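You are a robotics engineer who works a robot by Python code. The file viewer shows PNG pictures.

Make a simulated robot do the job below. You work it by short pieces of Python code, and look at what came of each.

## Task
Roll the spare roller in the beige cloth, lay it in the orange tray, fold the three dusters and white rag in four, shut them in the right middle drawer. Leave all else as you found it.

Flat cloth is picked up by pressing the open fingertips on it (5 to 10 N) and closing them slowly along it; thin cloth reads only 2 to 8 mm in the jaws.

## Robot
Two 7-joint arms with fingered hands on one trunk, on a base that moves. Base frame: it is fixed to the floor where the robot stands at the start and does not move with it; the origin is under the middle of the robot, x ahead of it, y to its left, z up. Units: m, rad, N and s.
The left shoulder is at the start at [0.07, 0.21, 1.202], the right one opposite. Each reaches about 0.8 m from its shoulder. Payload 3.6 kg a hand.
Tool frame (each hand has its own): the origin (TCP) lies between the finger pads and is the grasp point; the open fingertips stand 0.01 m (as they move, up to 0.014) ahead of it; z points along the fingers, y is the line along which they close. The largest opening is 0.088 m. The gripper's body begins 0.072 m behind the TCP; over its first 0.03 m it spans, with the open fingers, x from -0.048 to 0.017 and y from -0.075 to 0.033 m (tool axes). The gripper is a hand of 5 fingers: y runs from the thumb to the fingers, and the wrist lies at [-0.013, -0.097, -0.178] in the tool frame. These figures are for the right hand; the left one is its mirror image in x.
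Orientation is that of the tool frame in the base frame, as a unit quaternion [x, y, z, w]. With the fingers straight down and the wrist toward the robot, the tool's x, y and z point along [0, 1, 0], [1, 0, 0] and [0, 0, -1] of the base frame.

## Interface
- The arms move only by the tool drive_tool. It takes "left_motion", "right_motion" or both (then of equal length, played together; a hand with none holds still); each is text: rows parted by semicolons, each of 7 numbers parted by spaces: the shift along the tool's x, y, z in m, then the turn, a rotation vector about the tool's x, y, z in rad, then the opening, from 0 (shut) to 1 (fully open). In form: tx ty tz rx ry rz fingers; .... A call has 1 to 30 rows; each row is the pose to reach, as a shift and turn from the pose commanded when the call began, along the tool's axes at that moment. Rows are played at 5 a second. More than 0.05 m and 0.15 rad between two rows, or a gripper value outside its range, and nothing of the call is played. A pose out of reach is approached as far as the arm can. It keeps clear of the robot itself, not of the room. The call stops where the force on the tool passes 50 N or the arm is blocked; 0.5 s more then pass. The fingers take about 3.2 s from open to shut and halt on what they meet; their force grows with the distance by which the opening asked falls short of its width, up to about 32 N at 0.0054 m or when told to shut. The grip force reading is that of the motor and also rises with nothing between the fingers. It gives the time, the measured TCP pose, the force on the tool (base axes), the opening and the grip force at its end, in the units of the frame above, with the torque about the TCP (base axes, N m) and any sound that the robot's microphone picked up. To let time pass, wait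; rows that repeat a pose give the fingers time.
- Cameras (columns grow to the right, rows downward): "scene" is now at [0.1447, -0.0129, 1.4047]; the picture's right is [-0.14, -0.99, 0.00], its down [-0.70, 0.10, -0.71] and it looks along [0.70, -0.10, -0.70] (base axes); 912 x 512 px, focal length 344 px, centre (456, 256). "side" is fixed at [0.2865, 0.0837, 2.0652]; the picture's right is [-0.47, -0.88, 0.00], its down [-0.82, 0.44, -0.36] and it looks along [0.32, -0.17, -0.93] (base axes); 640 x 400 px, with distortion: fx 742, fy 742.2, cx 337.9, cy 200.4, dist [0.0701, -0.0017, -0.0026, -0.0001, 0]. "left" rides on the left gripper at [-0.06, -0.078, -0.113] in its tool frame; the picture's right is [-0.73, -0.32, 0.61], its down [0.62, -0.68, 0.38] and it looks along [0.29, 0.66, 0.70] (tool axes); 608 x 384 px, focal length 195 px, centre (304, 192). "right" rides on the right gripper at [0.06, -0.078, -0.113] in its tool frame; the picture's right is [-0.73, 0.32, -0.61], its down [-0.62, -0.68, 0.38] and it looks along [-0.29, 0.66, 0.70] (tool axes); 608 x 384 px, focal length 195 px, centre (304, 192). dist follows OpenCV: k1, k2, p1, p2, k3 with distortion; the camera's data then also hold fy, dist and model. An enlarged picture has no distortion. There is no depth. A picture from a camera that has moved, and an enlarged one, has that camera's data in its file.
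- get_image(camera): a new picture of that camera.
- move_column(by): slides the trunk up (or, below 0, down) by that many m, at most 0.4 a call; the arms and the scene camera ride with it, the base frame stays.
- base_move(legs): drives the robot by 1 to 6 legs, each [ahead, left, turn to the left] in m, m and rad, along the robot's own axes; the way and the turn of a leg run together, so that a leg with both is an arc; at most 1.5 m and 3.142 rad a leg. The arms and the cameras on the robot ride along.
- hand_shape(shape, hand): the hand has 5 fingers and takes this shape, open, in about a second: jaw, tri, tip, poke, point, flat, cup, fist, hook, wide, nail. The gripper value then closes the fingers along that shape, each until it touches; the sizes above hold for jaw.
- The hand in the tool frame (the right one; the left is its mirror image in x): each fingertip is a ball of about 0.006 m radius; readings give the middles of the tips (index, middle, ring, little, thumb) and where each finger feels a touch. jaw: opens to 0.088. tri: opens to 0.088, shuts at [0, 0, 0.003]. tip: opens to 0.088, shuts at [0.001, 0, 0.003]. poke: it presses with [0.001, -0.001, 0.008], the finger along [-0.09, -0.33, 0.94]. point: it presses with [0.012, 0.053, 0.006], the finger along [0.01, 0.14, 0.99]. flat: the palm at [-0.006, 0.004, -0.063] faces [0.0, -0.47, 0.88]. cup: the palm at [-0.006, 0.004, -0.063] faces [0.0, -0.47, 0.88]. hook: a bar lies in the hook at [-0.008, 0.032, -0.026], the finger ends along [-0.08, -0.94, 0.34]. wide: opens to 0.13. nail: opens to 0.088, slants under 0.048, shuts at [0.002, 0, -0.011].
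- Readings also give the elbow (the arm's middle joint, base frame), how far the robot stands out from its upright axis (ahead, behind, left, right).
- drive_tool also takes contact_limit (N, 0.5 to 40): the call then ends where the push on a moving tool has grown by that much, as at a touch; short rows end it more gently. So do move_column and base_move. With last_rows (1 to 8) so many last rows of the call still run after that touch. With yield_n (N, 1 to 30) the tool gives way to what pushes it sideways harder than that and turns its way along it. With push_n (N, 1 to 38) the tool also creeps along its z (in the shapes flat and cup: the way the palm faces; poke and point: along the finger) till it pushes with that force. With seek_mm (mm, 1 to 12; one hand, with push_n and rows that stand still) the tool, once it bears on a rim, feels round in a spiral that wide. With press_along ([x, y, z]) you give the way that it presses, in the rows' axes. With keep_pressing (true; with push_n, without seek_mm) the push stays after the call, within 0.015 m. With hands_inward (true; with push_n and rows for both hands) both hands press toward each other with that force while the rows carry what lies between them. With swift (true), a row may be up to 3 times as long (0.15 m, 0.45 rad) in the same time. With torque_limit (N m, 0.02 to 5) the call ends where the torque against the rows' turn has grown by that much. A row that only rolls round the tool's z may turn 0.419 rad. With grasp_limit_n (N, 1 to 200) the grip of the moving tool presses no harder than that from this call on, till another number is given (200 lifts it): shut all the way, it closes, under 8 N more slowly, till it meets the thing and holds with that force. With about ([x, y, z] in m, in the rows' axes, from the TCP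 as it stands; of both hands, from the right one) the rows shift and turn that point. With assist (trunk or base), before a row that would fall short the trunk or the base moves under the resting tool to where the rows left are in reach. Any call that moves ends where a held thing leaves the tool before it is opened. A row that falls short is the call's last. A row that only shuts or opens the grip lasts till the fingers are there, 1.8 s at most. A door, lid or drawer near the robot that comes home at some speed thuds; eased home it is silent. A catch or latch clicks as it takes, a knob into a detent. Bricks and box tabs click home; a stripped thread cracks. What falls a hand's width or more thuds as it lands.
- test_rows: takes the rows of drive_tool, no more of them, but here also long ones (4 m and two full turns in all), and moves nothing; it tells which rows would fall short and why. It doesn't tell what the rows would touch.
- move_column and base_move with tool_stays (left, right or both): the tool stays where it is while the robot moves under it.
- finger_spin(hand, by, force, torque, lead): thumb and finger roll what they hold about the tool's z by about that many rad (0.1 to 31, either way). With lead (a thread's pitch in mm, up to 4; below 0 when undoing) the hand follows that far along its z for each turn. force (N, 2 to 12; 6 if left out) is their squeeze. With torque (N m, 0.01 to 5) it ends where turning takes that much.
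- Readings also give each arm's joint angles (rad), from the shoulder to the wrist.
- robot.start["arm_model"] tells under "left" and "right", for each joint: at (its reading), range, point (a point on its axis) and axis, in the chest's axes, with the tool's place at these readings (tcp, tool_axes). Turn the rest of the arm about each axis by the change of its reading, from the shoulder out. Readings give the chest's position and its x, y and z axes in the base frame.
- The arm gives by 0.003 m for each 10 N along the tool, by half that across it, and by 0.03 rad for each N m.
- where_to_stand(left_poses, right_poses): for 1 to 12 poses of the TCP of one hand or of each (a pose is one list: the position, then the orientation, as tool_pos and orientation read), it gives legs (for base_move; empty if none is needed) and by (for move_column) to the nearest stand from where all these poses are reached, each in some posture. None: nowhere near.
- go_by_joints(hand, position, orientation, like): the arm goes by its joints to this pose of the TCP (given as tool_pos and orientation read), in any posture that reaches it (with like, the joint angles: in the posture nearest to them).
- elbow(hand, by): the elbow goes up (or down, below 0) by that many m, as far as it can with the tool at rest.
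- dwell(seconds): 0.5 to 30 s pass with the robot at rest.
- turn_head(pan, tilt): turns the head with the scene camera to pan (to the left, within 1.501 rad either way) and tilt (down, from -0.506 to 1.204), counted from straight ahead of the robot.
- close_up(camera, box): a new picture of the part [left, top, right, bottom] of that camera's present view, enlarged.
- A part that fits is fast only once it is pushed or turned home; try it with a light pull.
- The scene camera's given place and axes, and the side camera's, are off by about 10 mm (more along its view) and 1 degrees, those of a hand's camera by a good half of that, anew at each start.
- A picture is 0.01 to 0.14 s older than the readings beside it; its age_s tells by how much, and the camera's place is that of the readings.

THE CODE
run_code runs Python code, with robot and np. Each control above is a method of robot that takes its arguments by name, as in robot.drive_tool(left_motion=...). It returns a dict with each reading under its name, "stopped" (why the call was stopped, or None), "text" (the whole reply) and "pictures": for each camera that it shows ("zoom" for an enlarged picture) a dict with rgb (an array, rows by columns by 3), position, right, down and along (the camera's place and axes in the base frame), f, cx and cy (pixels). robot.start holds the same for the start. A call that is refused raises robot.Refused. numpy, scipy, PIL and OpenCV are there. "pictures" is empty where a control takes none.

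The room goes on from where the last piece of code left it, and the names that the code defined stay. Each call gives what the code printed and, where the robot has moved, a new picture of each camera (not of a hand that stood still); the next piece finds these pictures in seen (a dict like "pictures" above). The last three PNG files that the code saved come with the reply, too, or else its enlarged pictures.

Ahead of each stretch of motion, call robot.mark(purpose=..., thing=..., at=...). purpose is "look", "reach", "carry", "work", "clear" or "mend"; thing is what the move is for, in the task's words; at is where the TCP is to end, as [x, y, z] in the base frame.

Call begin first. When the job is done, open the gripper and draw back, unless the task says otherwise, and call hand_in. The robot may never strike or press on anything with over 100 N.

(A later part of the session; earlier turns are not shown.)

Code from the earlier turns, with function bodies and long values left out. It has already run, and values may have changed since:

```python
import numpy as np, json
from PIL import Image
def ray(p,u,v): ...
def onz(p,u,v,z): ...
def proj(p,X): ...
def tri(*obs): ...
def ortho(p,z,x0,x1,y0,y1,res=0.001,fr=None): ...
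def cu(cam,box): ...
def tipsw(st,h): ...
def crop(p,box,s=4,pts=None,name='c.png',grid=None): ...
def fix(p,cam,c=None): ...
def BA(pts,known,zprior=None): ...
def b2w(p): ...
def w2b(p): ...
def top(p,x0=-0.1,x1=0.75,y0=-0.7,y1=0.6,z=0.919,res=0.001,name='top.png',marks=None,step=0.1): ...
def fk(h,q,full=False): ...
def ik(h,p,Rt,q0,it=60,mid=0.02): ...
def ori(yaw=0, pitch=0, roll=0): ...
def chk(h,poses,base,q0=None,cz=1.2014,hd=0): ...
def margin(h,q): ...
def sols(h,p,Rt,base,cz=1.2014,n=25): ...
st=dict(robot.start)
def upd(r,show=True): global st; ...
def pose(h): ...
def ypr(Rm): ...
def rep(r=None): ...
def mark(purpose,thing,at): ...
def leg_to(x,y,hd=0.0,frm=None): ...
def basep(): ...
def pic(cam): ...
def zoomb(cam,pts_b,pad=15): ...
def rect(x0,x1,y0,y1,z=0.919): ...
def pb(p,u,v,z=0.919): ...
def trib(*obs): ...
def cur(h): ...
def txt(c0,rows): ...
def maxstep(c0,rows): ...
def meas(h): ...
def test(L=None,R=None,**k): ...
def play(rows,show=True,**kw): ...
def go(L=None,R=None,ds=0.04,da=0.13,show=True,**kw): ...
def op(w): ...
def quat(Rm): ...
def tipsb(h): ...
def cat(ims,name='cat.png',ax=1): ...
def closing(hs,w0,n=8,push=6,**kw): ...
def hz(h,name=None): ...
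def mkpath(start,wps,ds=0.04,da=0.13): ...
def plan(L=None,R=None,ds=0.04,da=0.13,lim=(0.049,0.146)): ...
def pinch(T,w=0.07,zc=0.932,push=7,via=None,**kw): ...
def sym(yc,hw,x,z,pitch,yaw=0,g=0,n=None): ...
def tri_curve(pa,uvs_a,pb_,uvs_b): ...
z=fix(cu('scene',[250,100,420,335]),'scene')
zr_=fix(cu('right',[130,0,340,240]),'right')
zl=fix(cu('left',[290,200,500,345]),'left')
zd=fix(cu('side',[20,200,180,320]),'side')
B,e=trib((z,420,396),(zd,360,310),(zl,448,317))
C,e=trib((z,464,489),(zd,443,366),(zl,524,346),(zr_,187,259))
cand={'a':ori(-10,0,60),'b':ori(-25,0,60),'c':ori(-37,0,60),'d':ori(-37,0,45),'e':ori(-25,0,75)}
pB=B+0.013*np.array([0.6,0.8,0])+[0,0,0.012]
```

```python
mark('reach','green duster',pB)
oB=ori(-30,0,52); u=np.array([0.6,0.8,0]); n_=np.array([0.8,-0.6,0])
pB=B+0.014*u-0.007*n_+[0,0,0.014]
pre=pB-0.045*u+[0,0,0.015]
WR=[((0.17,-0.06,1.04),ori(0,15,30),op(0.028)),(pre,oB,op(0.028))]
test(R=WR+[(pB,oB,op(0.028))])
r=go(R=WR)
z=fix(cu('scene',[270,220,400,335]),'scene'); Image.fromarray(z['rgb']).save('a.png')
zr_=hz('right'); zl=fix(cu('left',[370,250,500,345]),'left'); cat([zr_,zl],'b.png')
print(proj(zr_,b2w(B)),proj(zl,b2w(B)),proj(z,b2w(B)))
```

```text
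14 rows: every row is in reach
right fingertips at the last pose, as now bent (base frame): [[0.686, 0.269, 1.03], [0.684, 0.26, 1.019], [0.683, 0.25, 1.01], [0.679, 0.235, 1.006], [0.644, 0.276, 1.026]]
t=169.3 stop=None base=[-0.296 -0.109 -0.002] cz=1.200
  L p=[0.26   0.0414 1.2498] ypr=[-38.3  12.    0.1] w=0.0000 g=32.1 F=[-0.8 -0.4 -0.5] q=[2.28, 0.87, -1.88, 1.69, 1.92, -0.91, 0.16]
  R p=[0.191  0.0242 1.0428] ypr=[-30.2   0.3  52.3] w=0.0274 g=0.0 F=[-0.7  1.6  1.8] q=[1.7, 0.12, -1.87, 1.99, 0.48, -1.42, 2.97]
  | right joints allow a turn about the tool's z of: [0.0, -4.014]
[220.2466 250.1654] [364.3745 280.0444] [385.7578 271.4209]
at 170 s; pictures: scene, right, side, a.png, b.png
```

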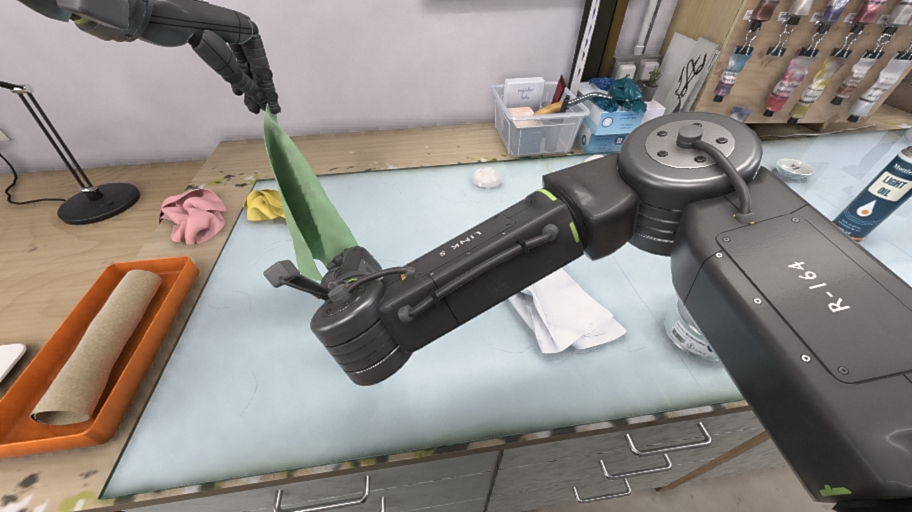

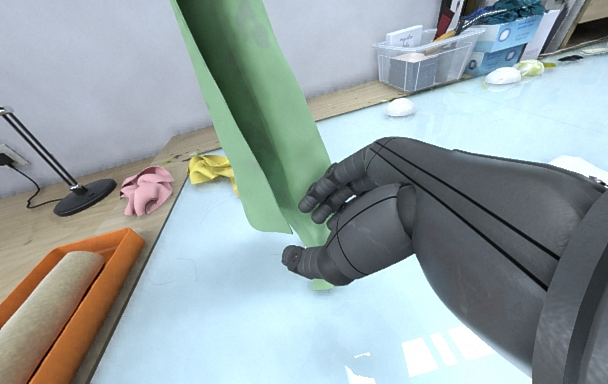

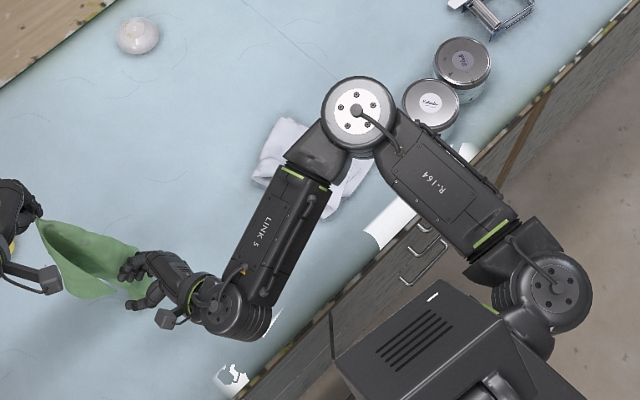

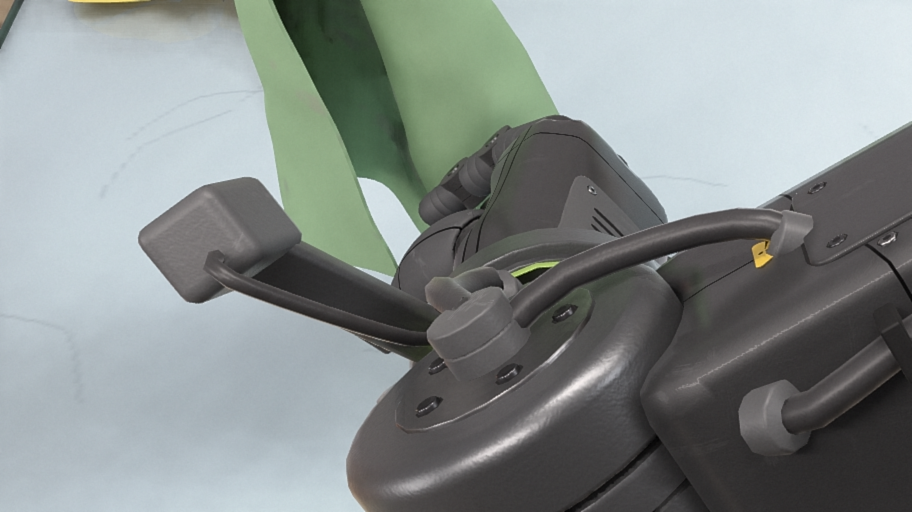

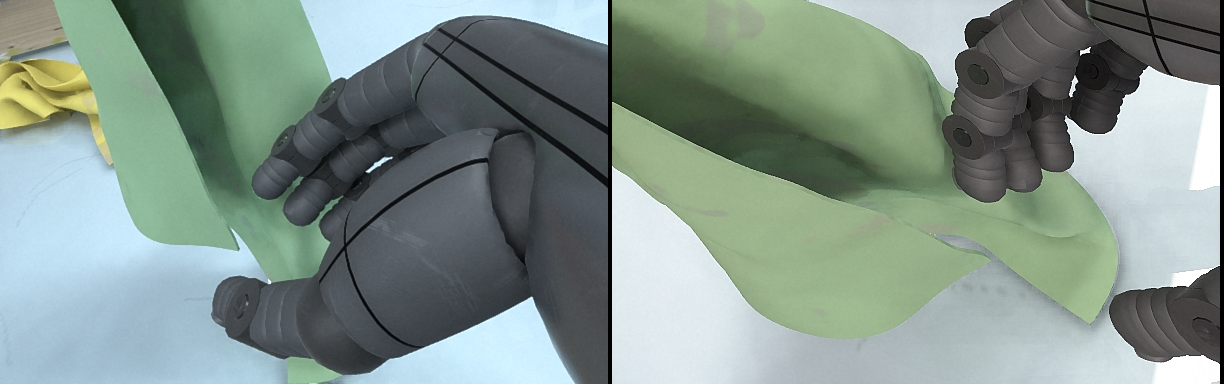

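```python
B,e=trib((zr_,239,250),(zl,378,259)); print(B,e)
print(tri_curve(zr_,[(215,247),(190,246),(160,244)],zl,[(378,259),(350,272),(320,295),(290,322),(250,336),(200,335)]))
pB=B+0.014*u-0.008*n_+[0,0,0.014]
r=go(R=[(pB,oB,op(0.026),5),(pB,oB,0,1),(pB,oB,0,1)])
zr_=hz('right'); zl=fix(cu('left',[370,250,500,345]),'left'); cat([zr_,zl],'b.png'); print(st['right_fingertips'])
```

```text
[0.2131 0.0372 1.0144] [0.0003, 0.0003]
[[0.2225 0.0473 1.0082 0.    ]
 [0.228  0.0577 1.0063 0.    ]
 [0.2388 0.0724 1.0002 0.    ]]
t=173.9 stop=None base=[-0.296 -0.109 -0.002] cz=1.199
  L p=[0.2597 0.0417 1.2498] ypr=[-38.3  12.    0.1] w=0.0000 g=31.5 F=[-0.8 -0.4 -0.7] q=[2.28, 0.87, -1.88, 1.68, 1.92, -0.92, 0.16]
  R p=[0.2144 0.0532 1.0283] ypr=[-29.9  -0.1  51.9] w=0.0000 g=32.1 F=[-1.2  1.6  1.9] q=[1.66, 0.04, -1.87, 1.82, 0.49, -1.34, 2.93]
  | left_mean force: [-0.65, -0.48, -0.53] | right_mean force: [-1.1, 0.98, 2.08] | right joints allow a turn about the tool's z of: [0.349, -2.443]
[[0.0062, 0.0018, 0.0023], [-0.0091, -0.0039, 0.0023], [-0.0227, -0.0002, 0.0015], [-0.036, 0.0007, -0.0096], [-0.0003, -0.0035, 0.0021]]
at 174 s; pictures: scene, right, side, b.png
```

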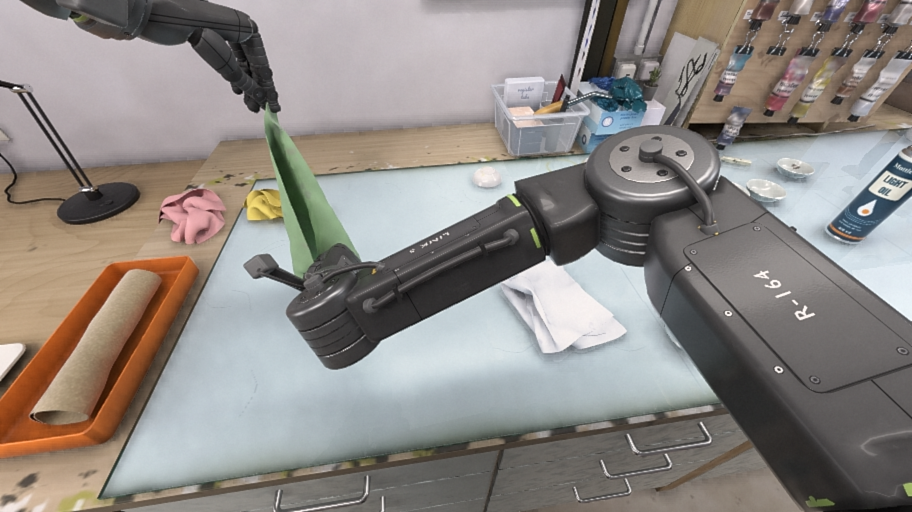

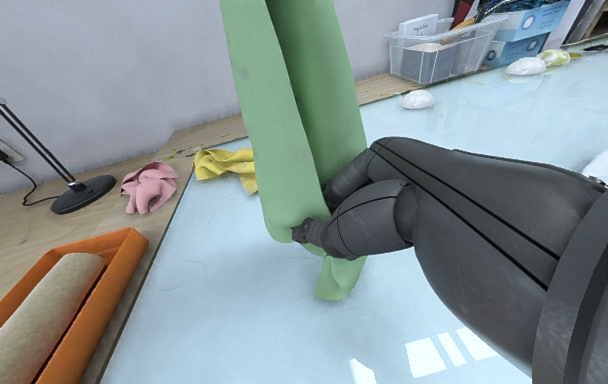

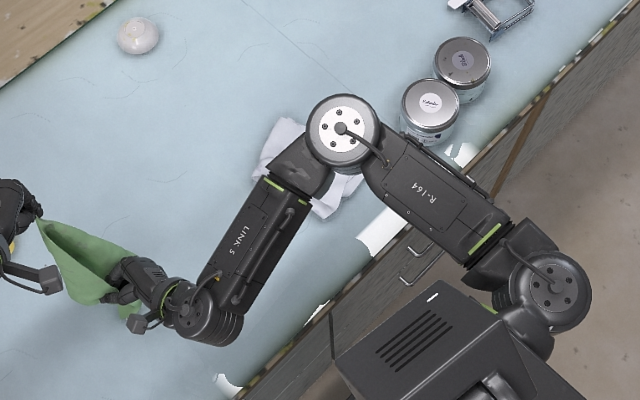

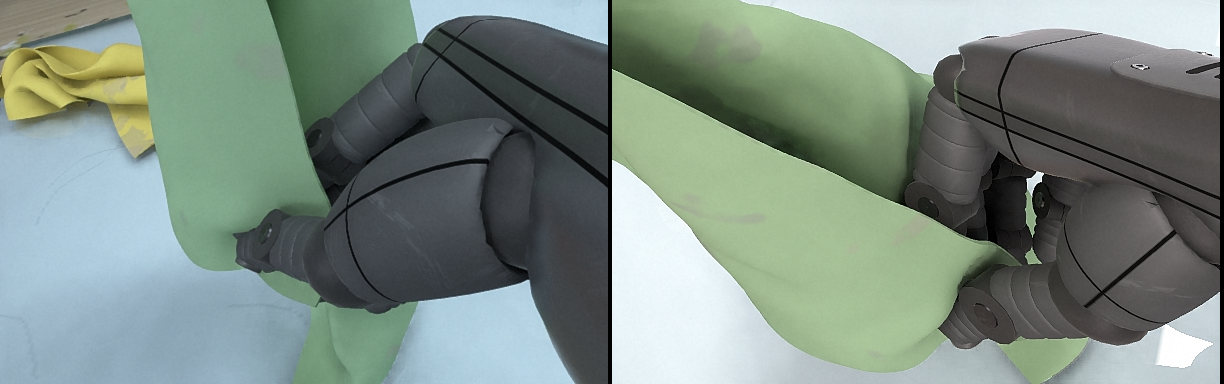

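```python
mark('work','green duster',(0.22,-0.165,1.2))
WL=[((0.25,0.05,1.245),ori(-34,12),0),((0.235,0.055,1.225),ori(-25,10),0),((0.22,0.055,1.20),ori(-15,8),0)]
WR=[((0.21,-0.02,1.055),ori(-20,2,42),0),((0.215,-0.12,1.12),ori(0,5,20),0),((0.22,-0.165,1.20),ori(15,8,0),0)]
rows=plan(WL,WR,ds=0.025,da=0.11); print([round(float(np.linalg.norm(a[0]-b[0])),3) for a,b in zip(rows['left'],rows['right'])])
test(WL,WR)
r=play(rows)
z=zoomb('scene',rect(0.15,0.3,-0.2,0.1)+rect(0.22,0.22,-0.18,0.07,1.21),5); Image.fromarray(z['rgb']).save('a.png')
```

```text
[0.22, 0.214, 0.21, 0.206, 0.203, 0.202, 0.202, 0.203, 0.205, 0.206, 0.208, 0.213, 0.22]
10 rows: every row is in reach
left fingertips at the last pose, as now bent (base frame): [[0.673, 0.257, 1.197], [0.66, 0.271, 1.2], [0.665, 0.287, 1.2], [0.665, 0.3, 1.21], [0.671, 0.264, 1.199]]
right fingertips at the last pose, as now bent (base frame): [[0.733, 0.062, 1.198], [0.735, 0.046, 1.199], [0.745, 0.035, 1.201], [0.752, 0.024, 1.211], [0.731, 0.054, 1.199]]
t=177.2 stop=None base=[-0.297 -0.11  -0.002] cz=1.200
  L p=[0.2199 0.0542 1.2005] ypr=[-15.    7.9  -0.3] w=0.0000 g=32.2 F=[ 0.  -0.3 -0.3] q=[2.44, 0.9, -2.08, 2.0, 1.54, -0.99, 0.89]
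  R p=[ 0.2211 -0.1656  1.2018] ypr=[15.3  8.  -0.2] w=0.0000 g=32.6 F=[-0.5  0.4 -0.4] q=[2.35, 0.58, -1.96, 1.92, 1.49, -1.02, 1.15]
  | left joints allow a turn about the tool's z of: [1.571, -1.571] | right joints allow a turn about the tool's z of: [1.571, -1.745]
at 177 s; pictures: scene, right, left, side, a.png
```

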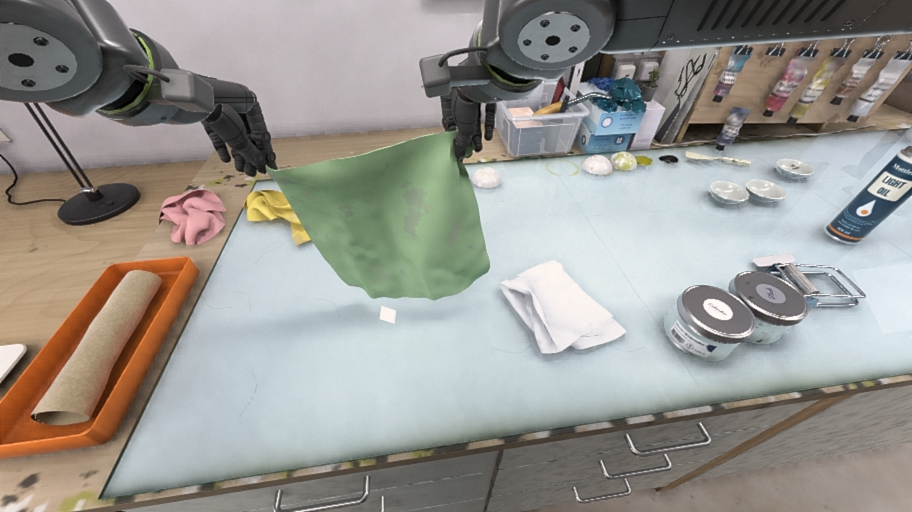

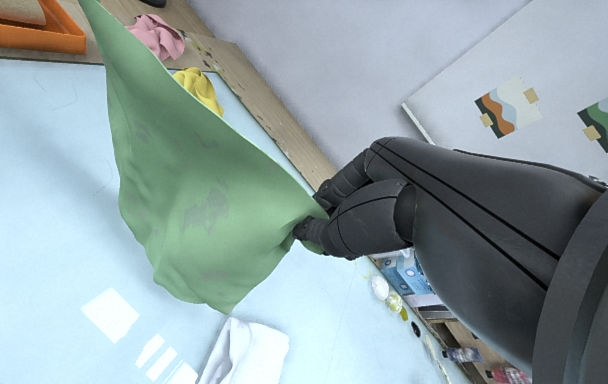

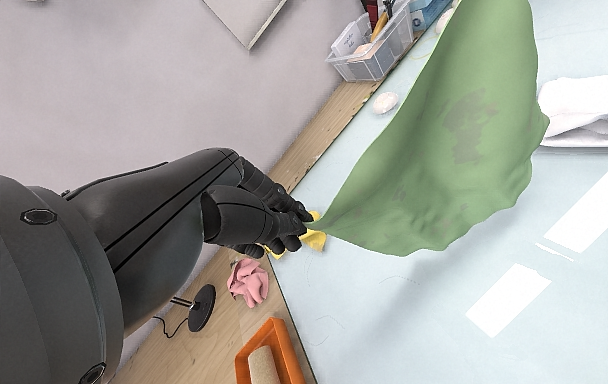

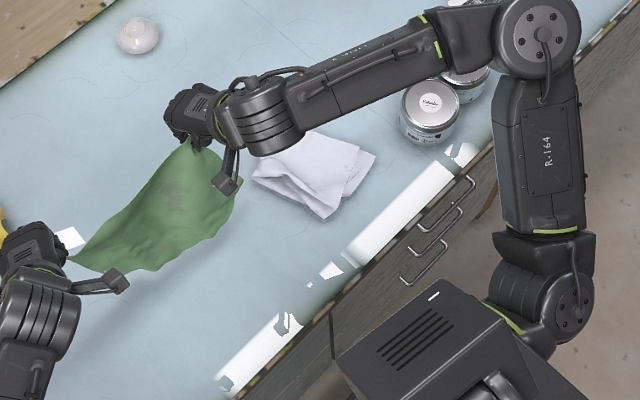

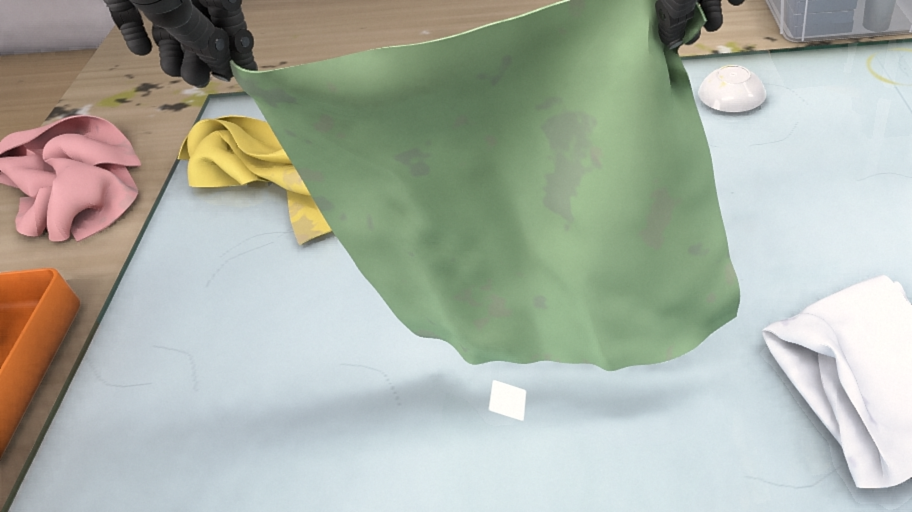

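```python
z=fix(cu('scene',[255,120,510,315]),'scene'); Image.fromarray(z['rgb']).save('a.png')
zr_=fix(cu('right',[70,60,340,330]),'right'); zl=fix(cu('left',[300,0,600,280]),'left'); cat([zr_,zl],'b.png')
zd=fix(cu('side',[55,125,260,285]),'side'); Image.fromarray(zd['rgb']).save('c.png')
```

```text
at 179 s; pictures: a.png, b.png, c.png
```

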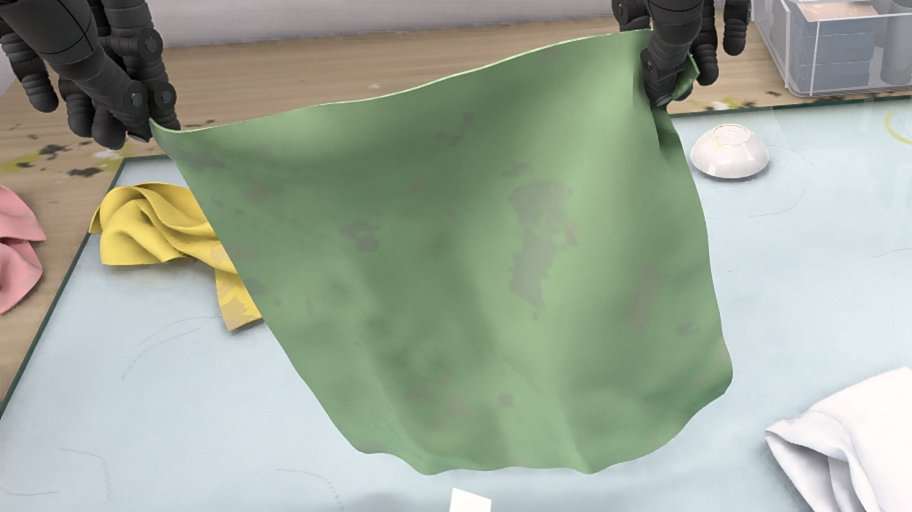

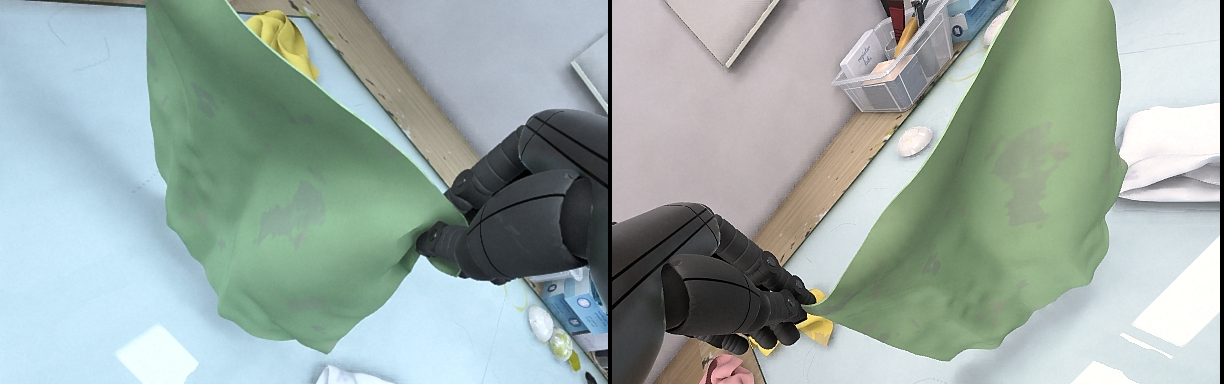

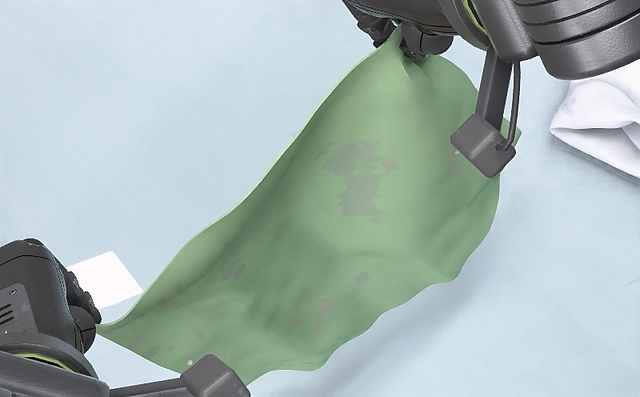

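```python
print('RB',trib((z,727,393),(zr_,329,353),(zd,520,133)))
print('m1',trib((z,590,473),(zr_,218,316),(zd,455,280)))
print('m2',trib((z,428,474),(zr_,168,226),(zd,318,371)))
print('LB',trib((z,362,452),(zl,338,360)))
```

```text
RB (array([ 0.2278, -0.2128,  0.9871]), [0.004, 0.0037, 0.0006])
m1 (array([ 0.1906, -0.1196,  0.9699]), [0.0, 0.0002, 0.0002])
m2 (array([ 0.2132, -0.0218,  0.9569]), [0.001, 0.001, 0.0013])
LB (array([0.2384, 0.0198, 0.9563]), [0.0001, 0.0001])
at 179 s; pictures: none, as the robot has not moved
```

```python
def pair(x,z,pitch,yaw,yl,yr,dr=(0,0,0),g=0,n=None):
    t=() if n is None else (n,)
    return (np.array([x,yl,z]),ori(-yaw,pitch),g)+t,(np.array([x,yr,z])+dr,ori(yaw,pitch),g)+t
yl,yr=0.085,-0.135
W=[pair(0.105,1.185,0,22,yl,yr,(0,0,-0.024),n=6),pair(0.135,1.158,-2,22,yl,yr,(0,0,-0.024),n=3),pair(0.24,1.085,-4,20,yl,yr,(-0.004,0,-0.024),n=7),pair(0.33,1.02,-5,18,yl,yr,(-0.008,0,-0.023),n=7)]
WL,WR=[w[0] for w in W],[w[1] for w in W]
test(WL,WR)
```

```text
23 rows: every row is in reach
left fingertips at the last pose, as now bent (base frame): [[0.769, 0.319, 1.016], [0.756, 0.334, 1.022], [0.762, 0.349, 1.02], [0.765, 0.362, 1.03], [0.767, 0.326, 1.019]]
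right fingertips at the last pose, as now bent (base frame): [[0.82, 0.121, 0.992], [0.824, 0.105, 0.994], [0.834, 0.095, 0.997], [0.843, 0.086, 1.006], [0.82, 0.115, 0.995]]
at 179 s; pictures: scene, side
```

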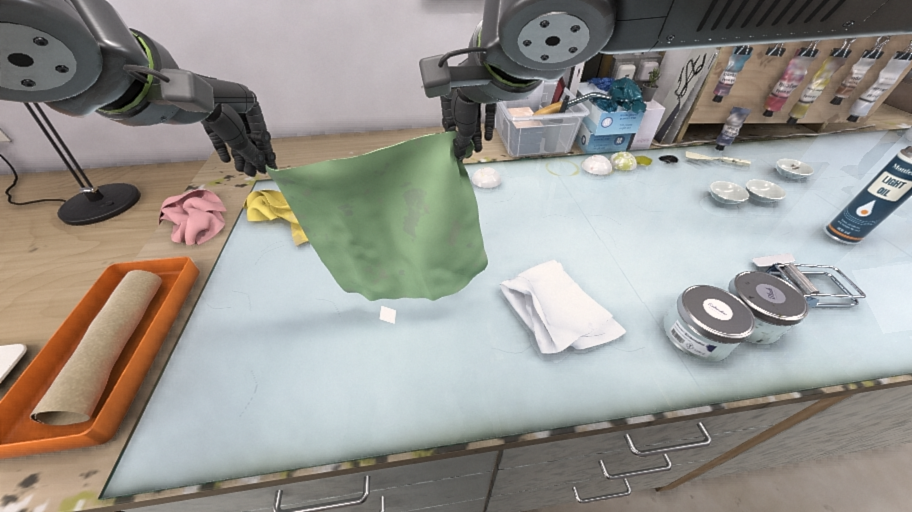

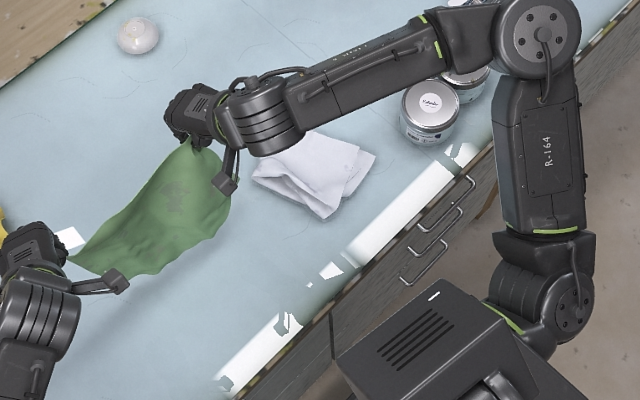

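```python
mark('work','green duster',(0.322,-0.135,0.997))
r=go(WL,WR)
z=zoomb('scene',rect(0.1,0.36,-0.2,0.13)+rect(0.33,0.33,-0.18,0.1,1.04),5); Image.fromarray(z['rgb']).save('a.png')
top(z,0.08,0.38,-0.22,0.16,z=0.921,res=0.0005,name='t1.png',step=0.05)
```

```text
t=184.5 stop=None base=[-0.296 -0.11  -0.002] cz=1.200
  L p=[0.3299 0.0851 1.0196] ypr=[-18.3  -4.8   0. ] w=0.0000 g=32.0 F=[ 0.2 -0.4 -0.4] q=[1.95, 0.68, -2.14, 1.48, 1.64, -0.77, 0.48]
  R p=[ 0.3218 -0.1352  0.9964] ypr=[18.2 -5.1 -0.2] w=0.0000 g=31.9 F=[-0.5 -0.3  0.1] q=[1.86, 0.28, -2.09, 1.38, 1.49, -0.81, 0.89]
  | left joints allow a turn about the tool's z of: [1.222, -1.571] | right joints allow a turn about the tool's z of: [1.222, -1.222]
at 185 s; pictures: scene, right, left, side, a.png, t1.png
```

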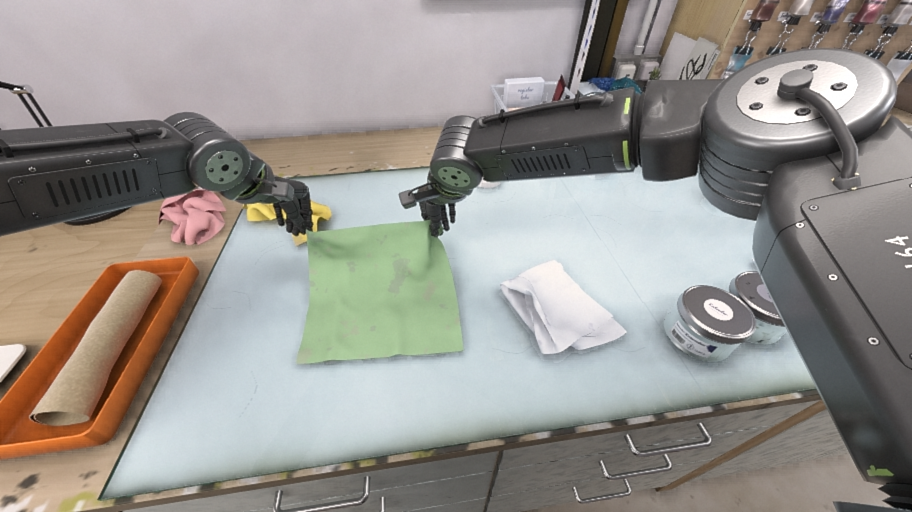

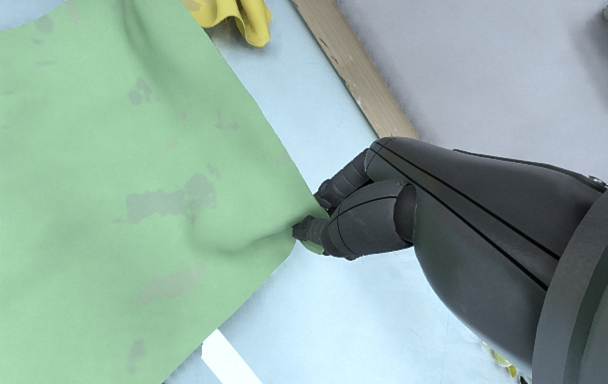

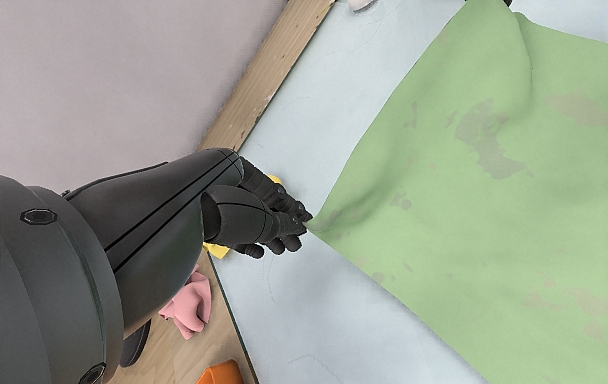

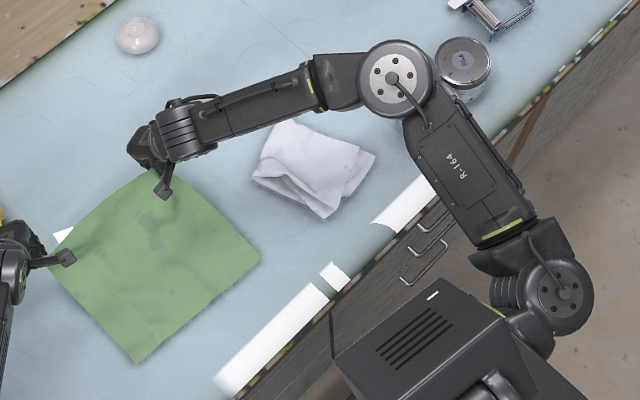

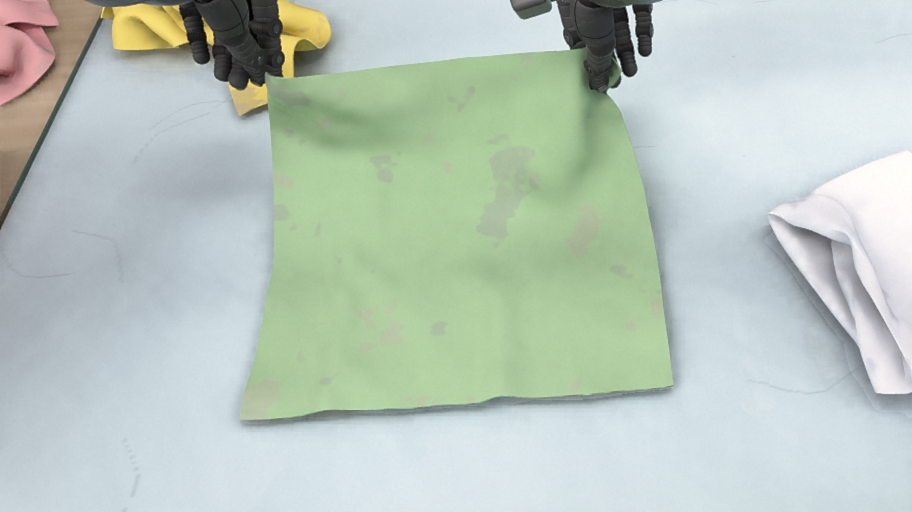

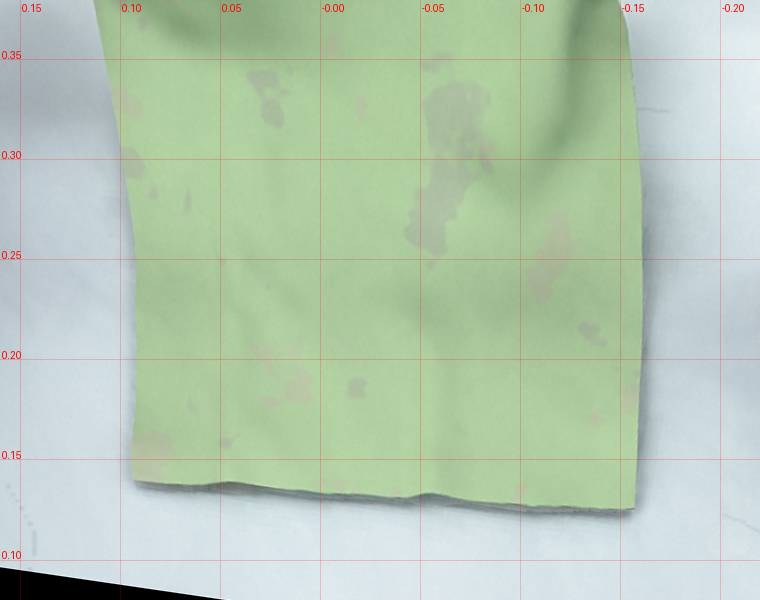

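```python
mark('work','green duster',(0.153,-0.136,0.944))
WL=[((0.26,0.088,1.028),ori(-22,8),0,5),((0.18,0.090,0.985),ori(-28,26),0,6),((0.143,0.091,0.944),ori(-32,36),0,5)]
WR=[((0.258,-0.135,1.005),ori(22,8),0,5),((0.188,-0.135,0.975),ori(28,26),0,6),((0.153,-0.136,0.944),ori(32,36),0,5)]
test(WL,WR)
r=go(WL,WR)
z=zoomb('scene',rect(0.1,0.3,-0.2,0.13),5); Image.fromarray(z['rgb']).save('a.png')
top(pic('side'),0.08,0.32,-0.22,0.16,z=0.925,res=0.0005,name='t1.png',step=0.05)
cat([hz('left'),hz('right')])
```

```text
16 rows: every row is in reach
left fingertips at the last pose, as now bent (base frame): [[0.589, 0.267, 0.944], [0.579, 0.285, 0.941], [0.588, 0.298, 0.944], [0.587, 0.312, 0.953], [0.587, 0.275, 0.946]]
right fingertips at the last pose, as now bent (base frame): [[0.659, 0.073, 0.943], [0.666, 0.058, 0.94], [0.677, 0.049, 0.943], [0.683, 0.036, 0.952], [0.66, 0.065, 0.942]]
t=188.4 stop=None base=[-0.298 -0.11  -0.002] cz=1.200
  L p=[0.1426 0.0906 0.9445] ypr=[-31.5  35.8  -0.1] w=0.0000 g=32.5 F=[-1.3 -1.4  0.1] q=[1.24, 1.44, -1.9, 2.32, -0.74, -0.44, 1.96]
  R p=[ 0.1524 -0.1344  0.9439] ypr=[31.6 35.9  0.2] w=0.0000 g=32.6 F=[-0.1  2.3  1.6] q=[1.48, 0.71, -2.16, 2.3, -0.38, -1.09, 1.89]
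  | left joints allow a turn about the tool's z of: [0.349, -1.047] | right joints allow a turn about the tool's z of: [0.349, -5.061]
at 188 s; pictures: scene, right, left, side, a.png, t1.png, cat.png
```

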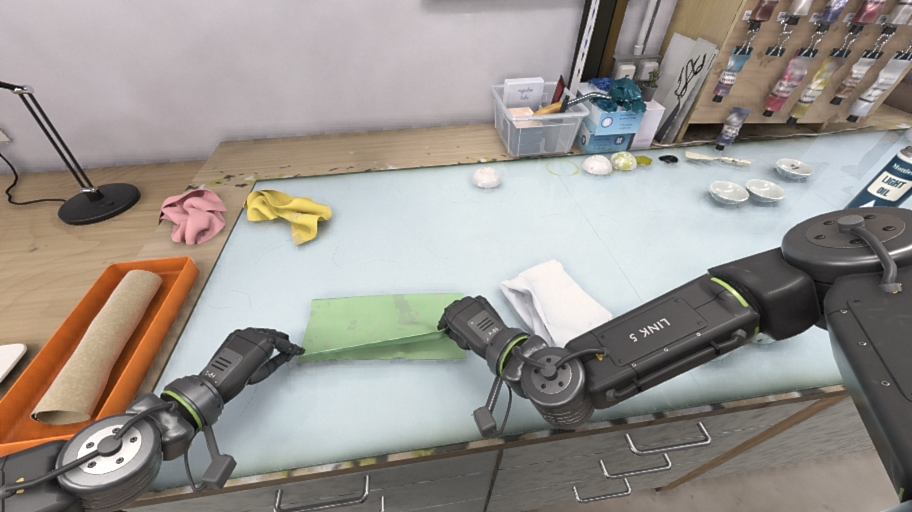

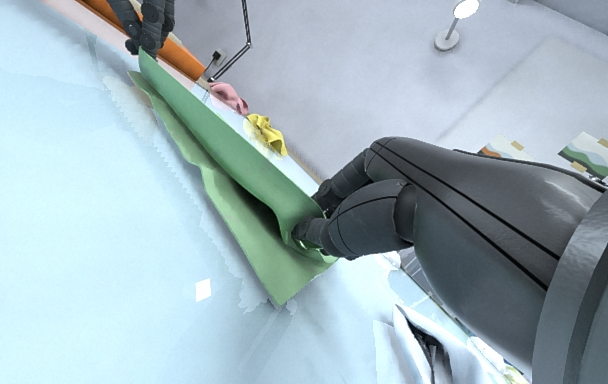

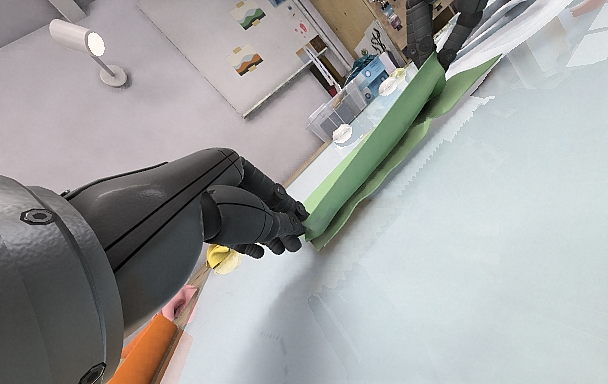

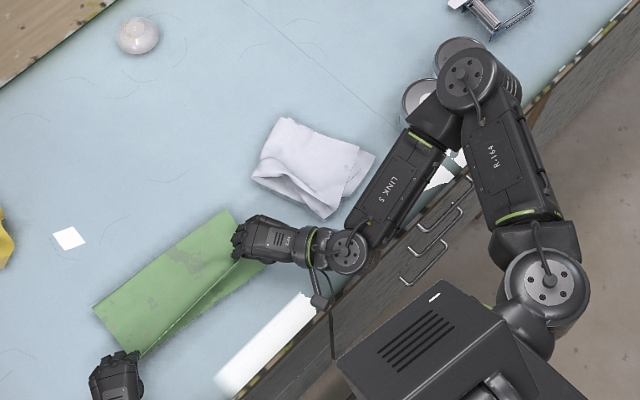

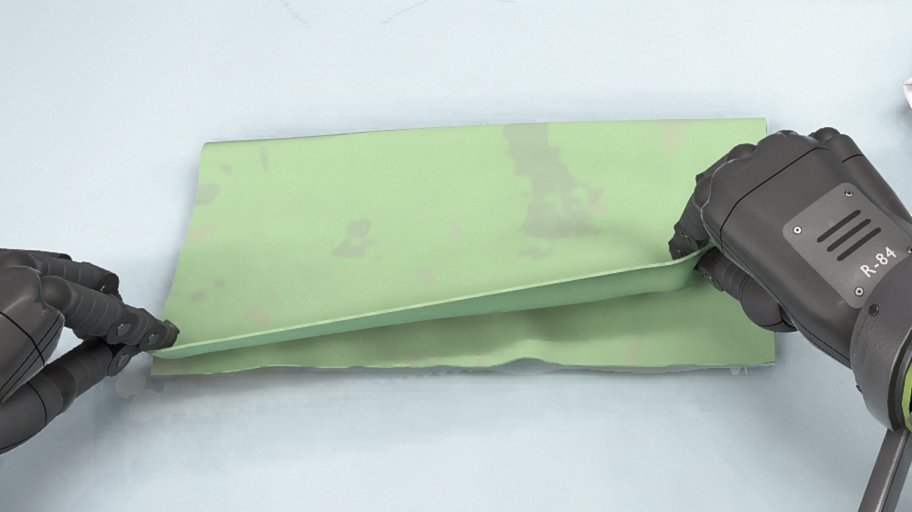

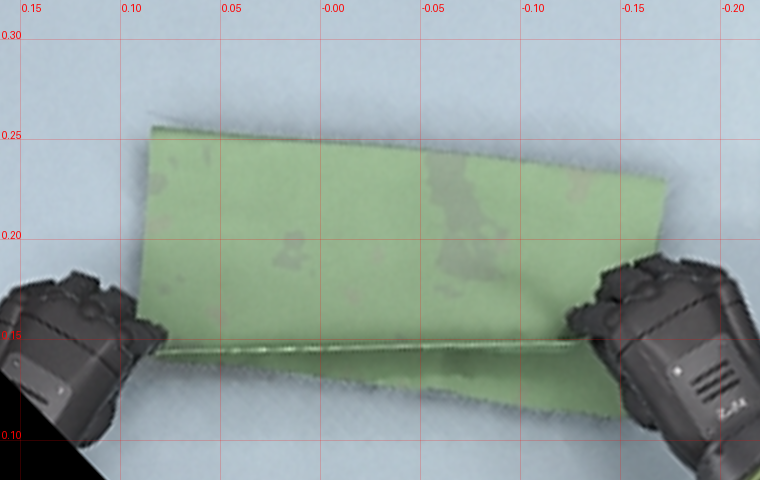

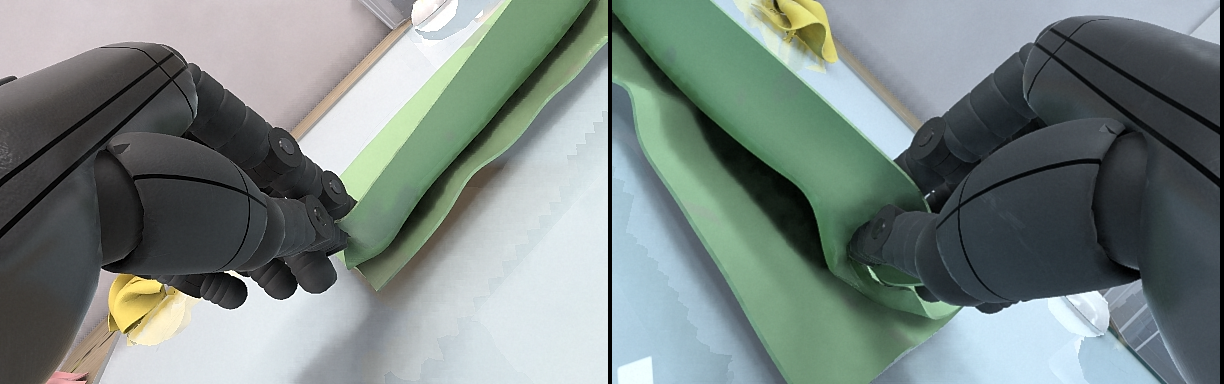

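```python
mark('clear','green duster',(0.12,-0.20,1.02))
g=op(0.02)
WL=[((0.141,0.091,0.945),ori(-32,37),g,1),((0.122,0.108,0.948),ori(-34,37),g,2),((0.115,0.125,0.975),ori(-36,30),g,2),((0.13,0.16,1.04),ori(-40,15),op(0.03),4)]
WR=[((0.146,-0.135,0.944),ori(33,38),g,1),((0.120,-0.148,0.946),ori(35,38),g,2),((0.10,-0.165,0.965),ori(38,32),op(0.03),2),((0.12,-0.20,1.03),ori(55,15),op(0.06),4)]
test(WL,WR)
r=go(WL,WR)
z=zoomb('scene',rect(0.08,0.3,-0.2,0.13),5); Image.fromarray(z['rgb']).save('a.png')
top(z,0.06,0.30,-0.22,0.16,z=0.924,res=0.0005,name='t1.png',step=0.05)
```

```text
9 rows: every row is in reach
left fingertips at the last pose, as now bent (base frame): [[0.553, 0.33, 1.037], [0.547, 0.349, 1.04], [0.559, 0.36, 1.04], [0.563, 0.372, 1.05], [0.555, 0.338, 1.04]]
right fingertips at the last pose, as now bent (base frame): [[0.644, -0.003, 1.027], [0.656, -0.013, 1.026], [0.67, -0.016, 1.03], [0.682, -0.021, 1.039], [0.647, -0.008, 1.028]]
t=190.9 stop=None base=[-0.298 -0.11  -0.002] cz=1.200
  L p=[0.1304 0.1598 1.0399] ypr=[-40.3  14.8   0.1] w=0.0291 g=0.0 F=[-1.1 -0.1 -0.8] q=[0.2, 1.8, -0.37, 2.27, 1.78, -0.4, -0.18]
  R p=[ 0.1207 -0.2003  1.0299] ypr=[55.1 15.3  0.1] w=0.0602 g=0.1 F=[-0.9  0.7  0.5] q=[2.28, 0.93, -2.47, 2.37, 0.81, -0.28, 0.99]
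  | left joints allow a turn about the tool's z of: [1.047, 0.0] | right joints allow a turn about the tool's z of: [0.524, 0.0]
at 191 s; pictures: scene, right, left, side, a.png, t1.png
```

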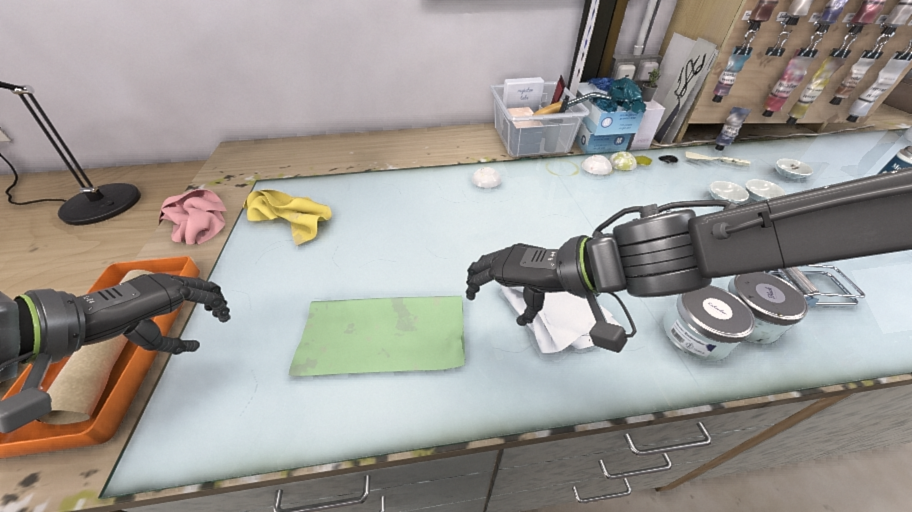

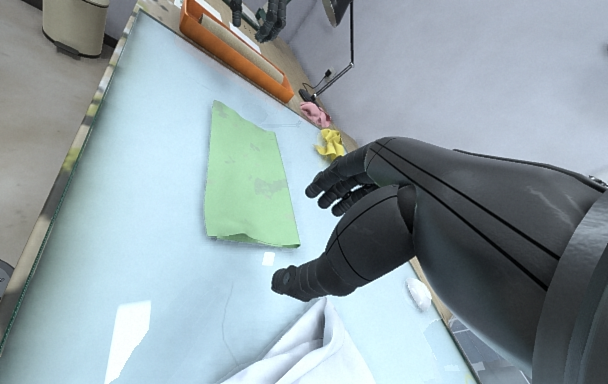

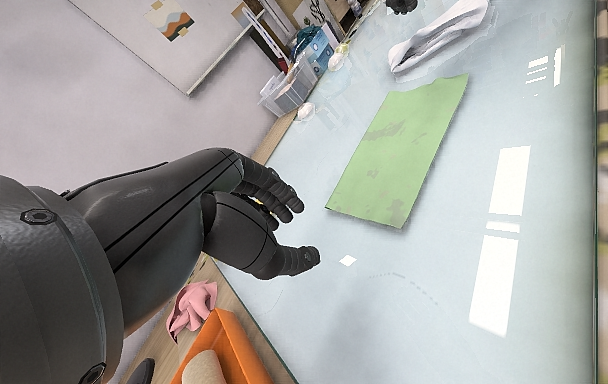

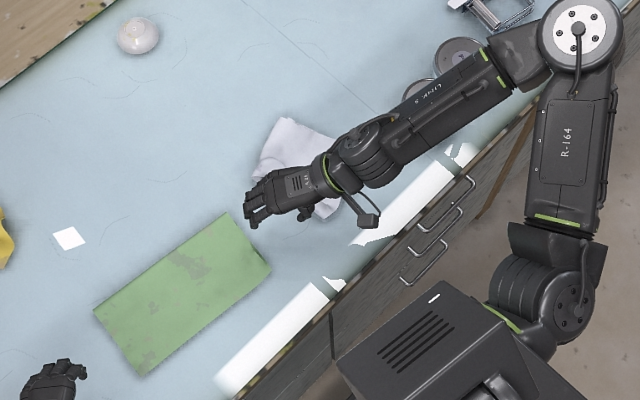

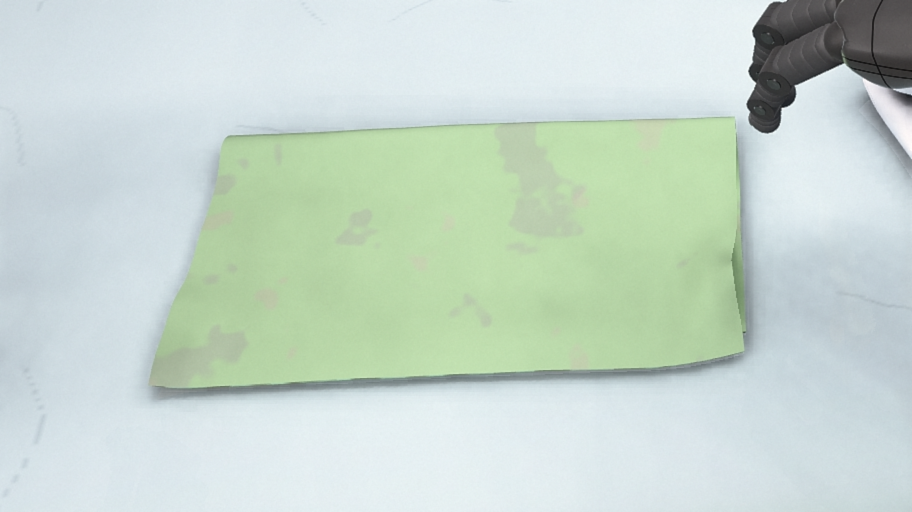

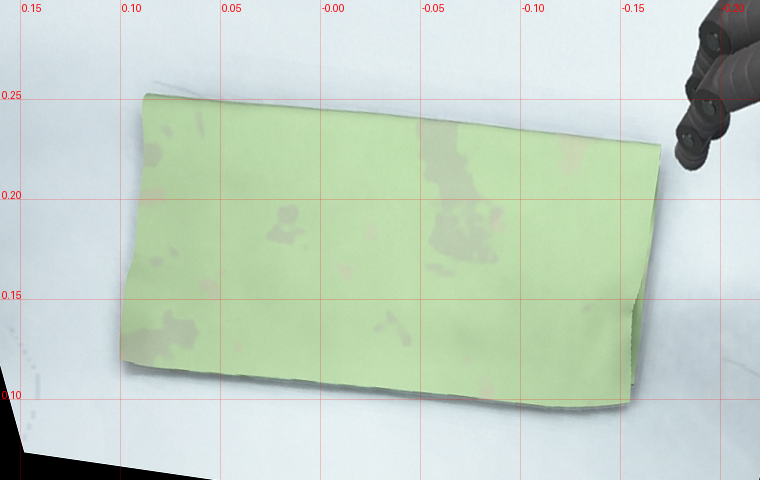

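```python
mark('reach','green duster',(0.183,-0.0355,0.931))
oP=ori(84.5,2)
r=pinch({'right':((0.183,-0.0355),oP)},w=0.052,via={'right':[((0.17,-0.08,0.99),ori(76,5),op(0.052))]},zc=0.932,push=8)
a=zoomb('left',rect(0.10,0.26,-0.15,0.08),6)
cat([a,hz('right')])
z=zoomb('scene',rect(0.08,0.3,-0.2,0.13),5); Image.fromarray(z['rgb']).save('a.png')
```

```text
t=196.9 stop=None base=[-0.298 -0.109 -0.002] cz=1.200
  L p=[0.1299 0.1602 1.0403] ypr=[-40.3  14.9   0.2] w=0.0291 g=0.1 F=[-0.5 -0.4 -0.3] q=[0.2, 1.8, -0.37, 2.28, 1.78, -0.4, -0.17]
  R p=[ 0.1835 -0.0354  0.9312] ypr=[84.6  2.  -0.3] w=0.0000 g=32.2 F=[-0.9  0.8  6.6] q=[2.01, 0.01, -2.52, 1.59, 0.32, 0.29, 1.58]
  | left_mean force: [-0.41, -0.67, -0.27] | right_mean force: [-0.47, -0.66, 8.09] | right joints allow a turn about the tool's z of: [2.443, -1.222]
at 197 s; pictures: scene, right, side, cat.png, a.png
```

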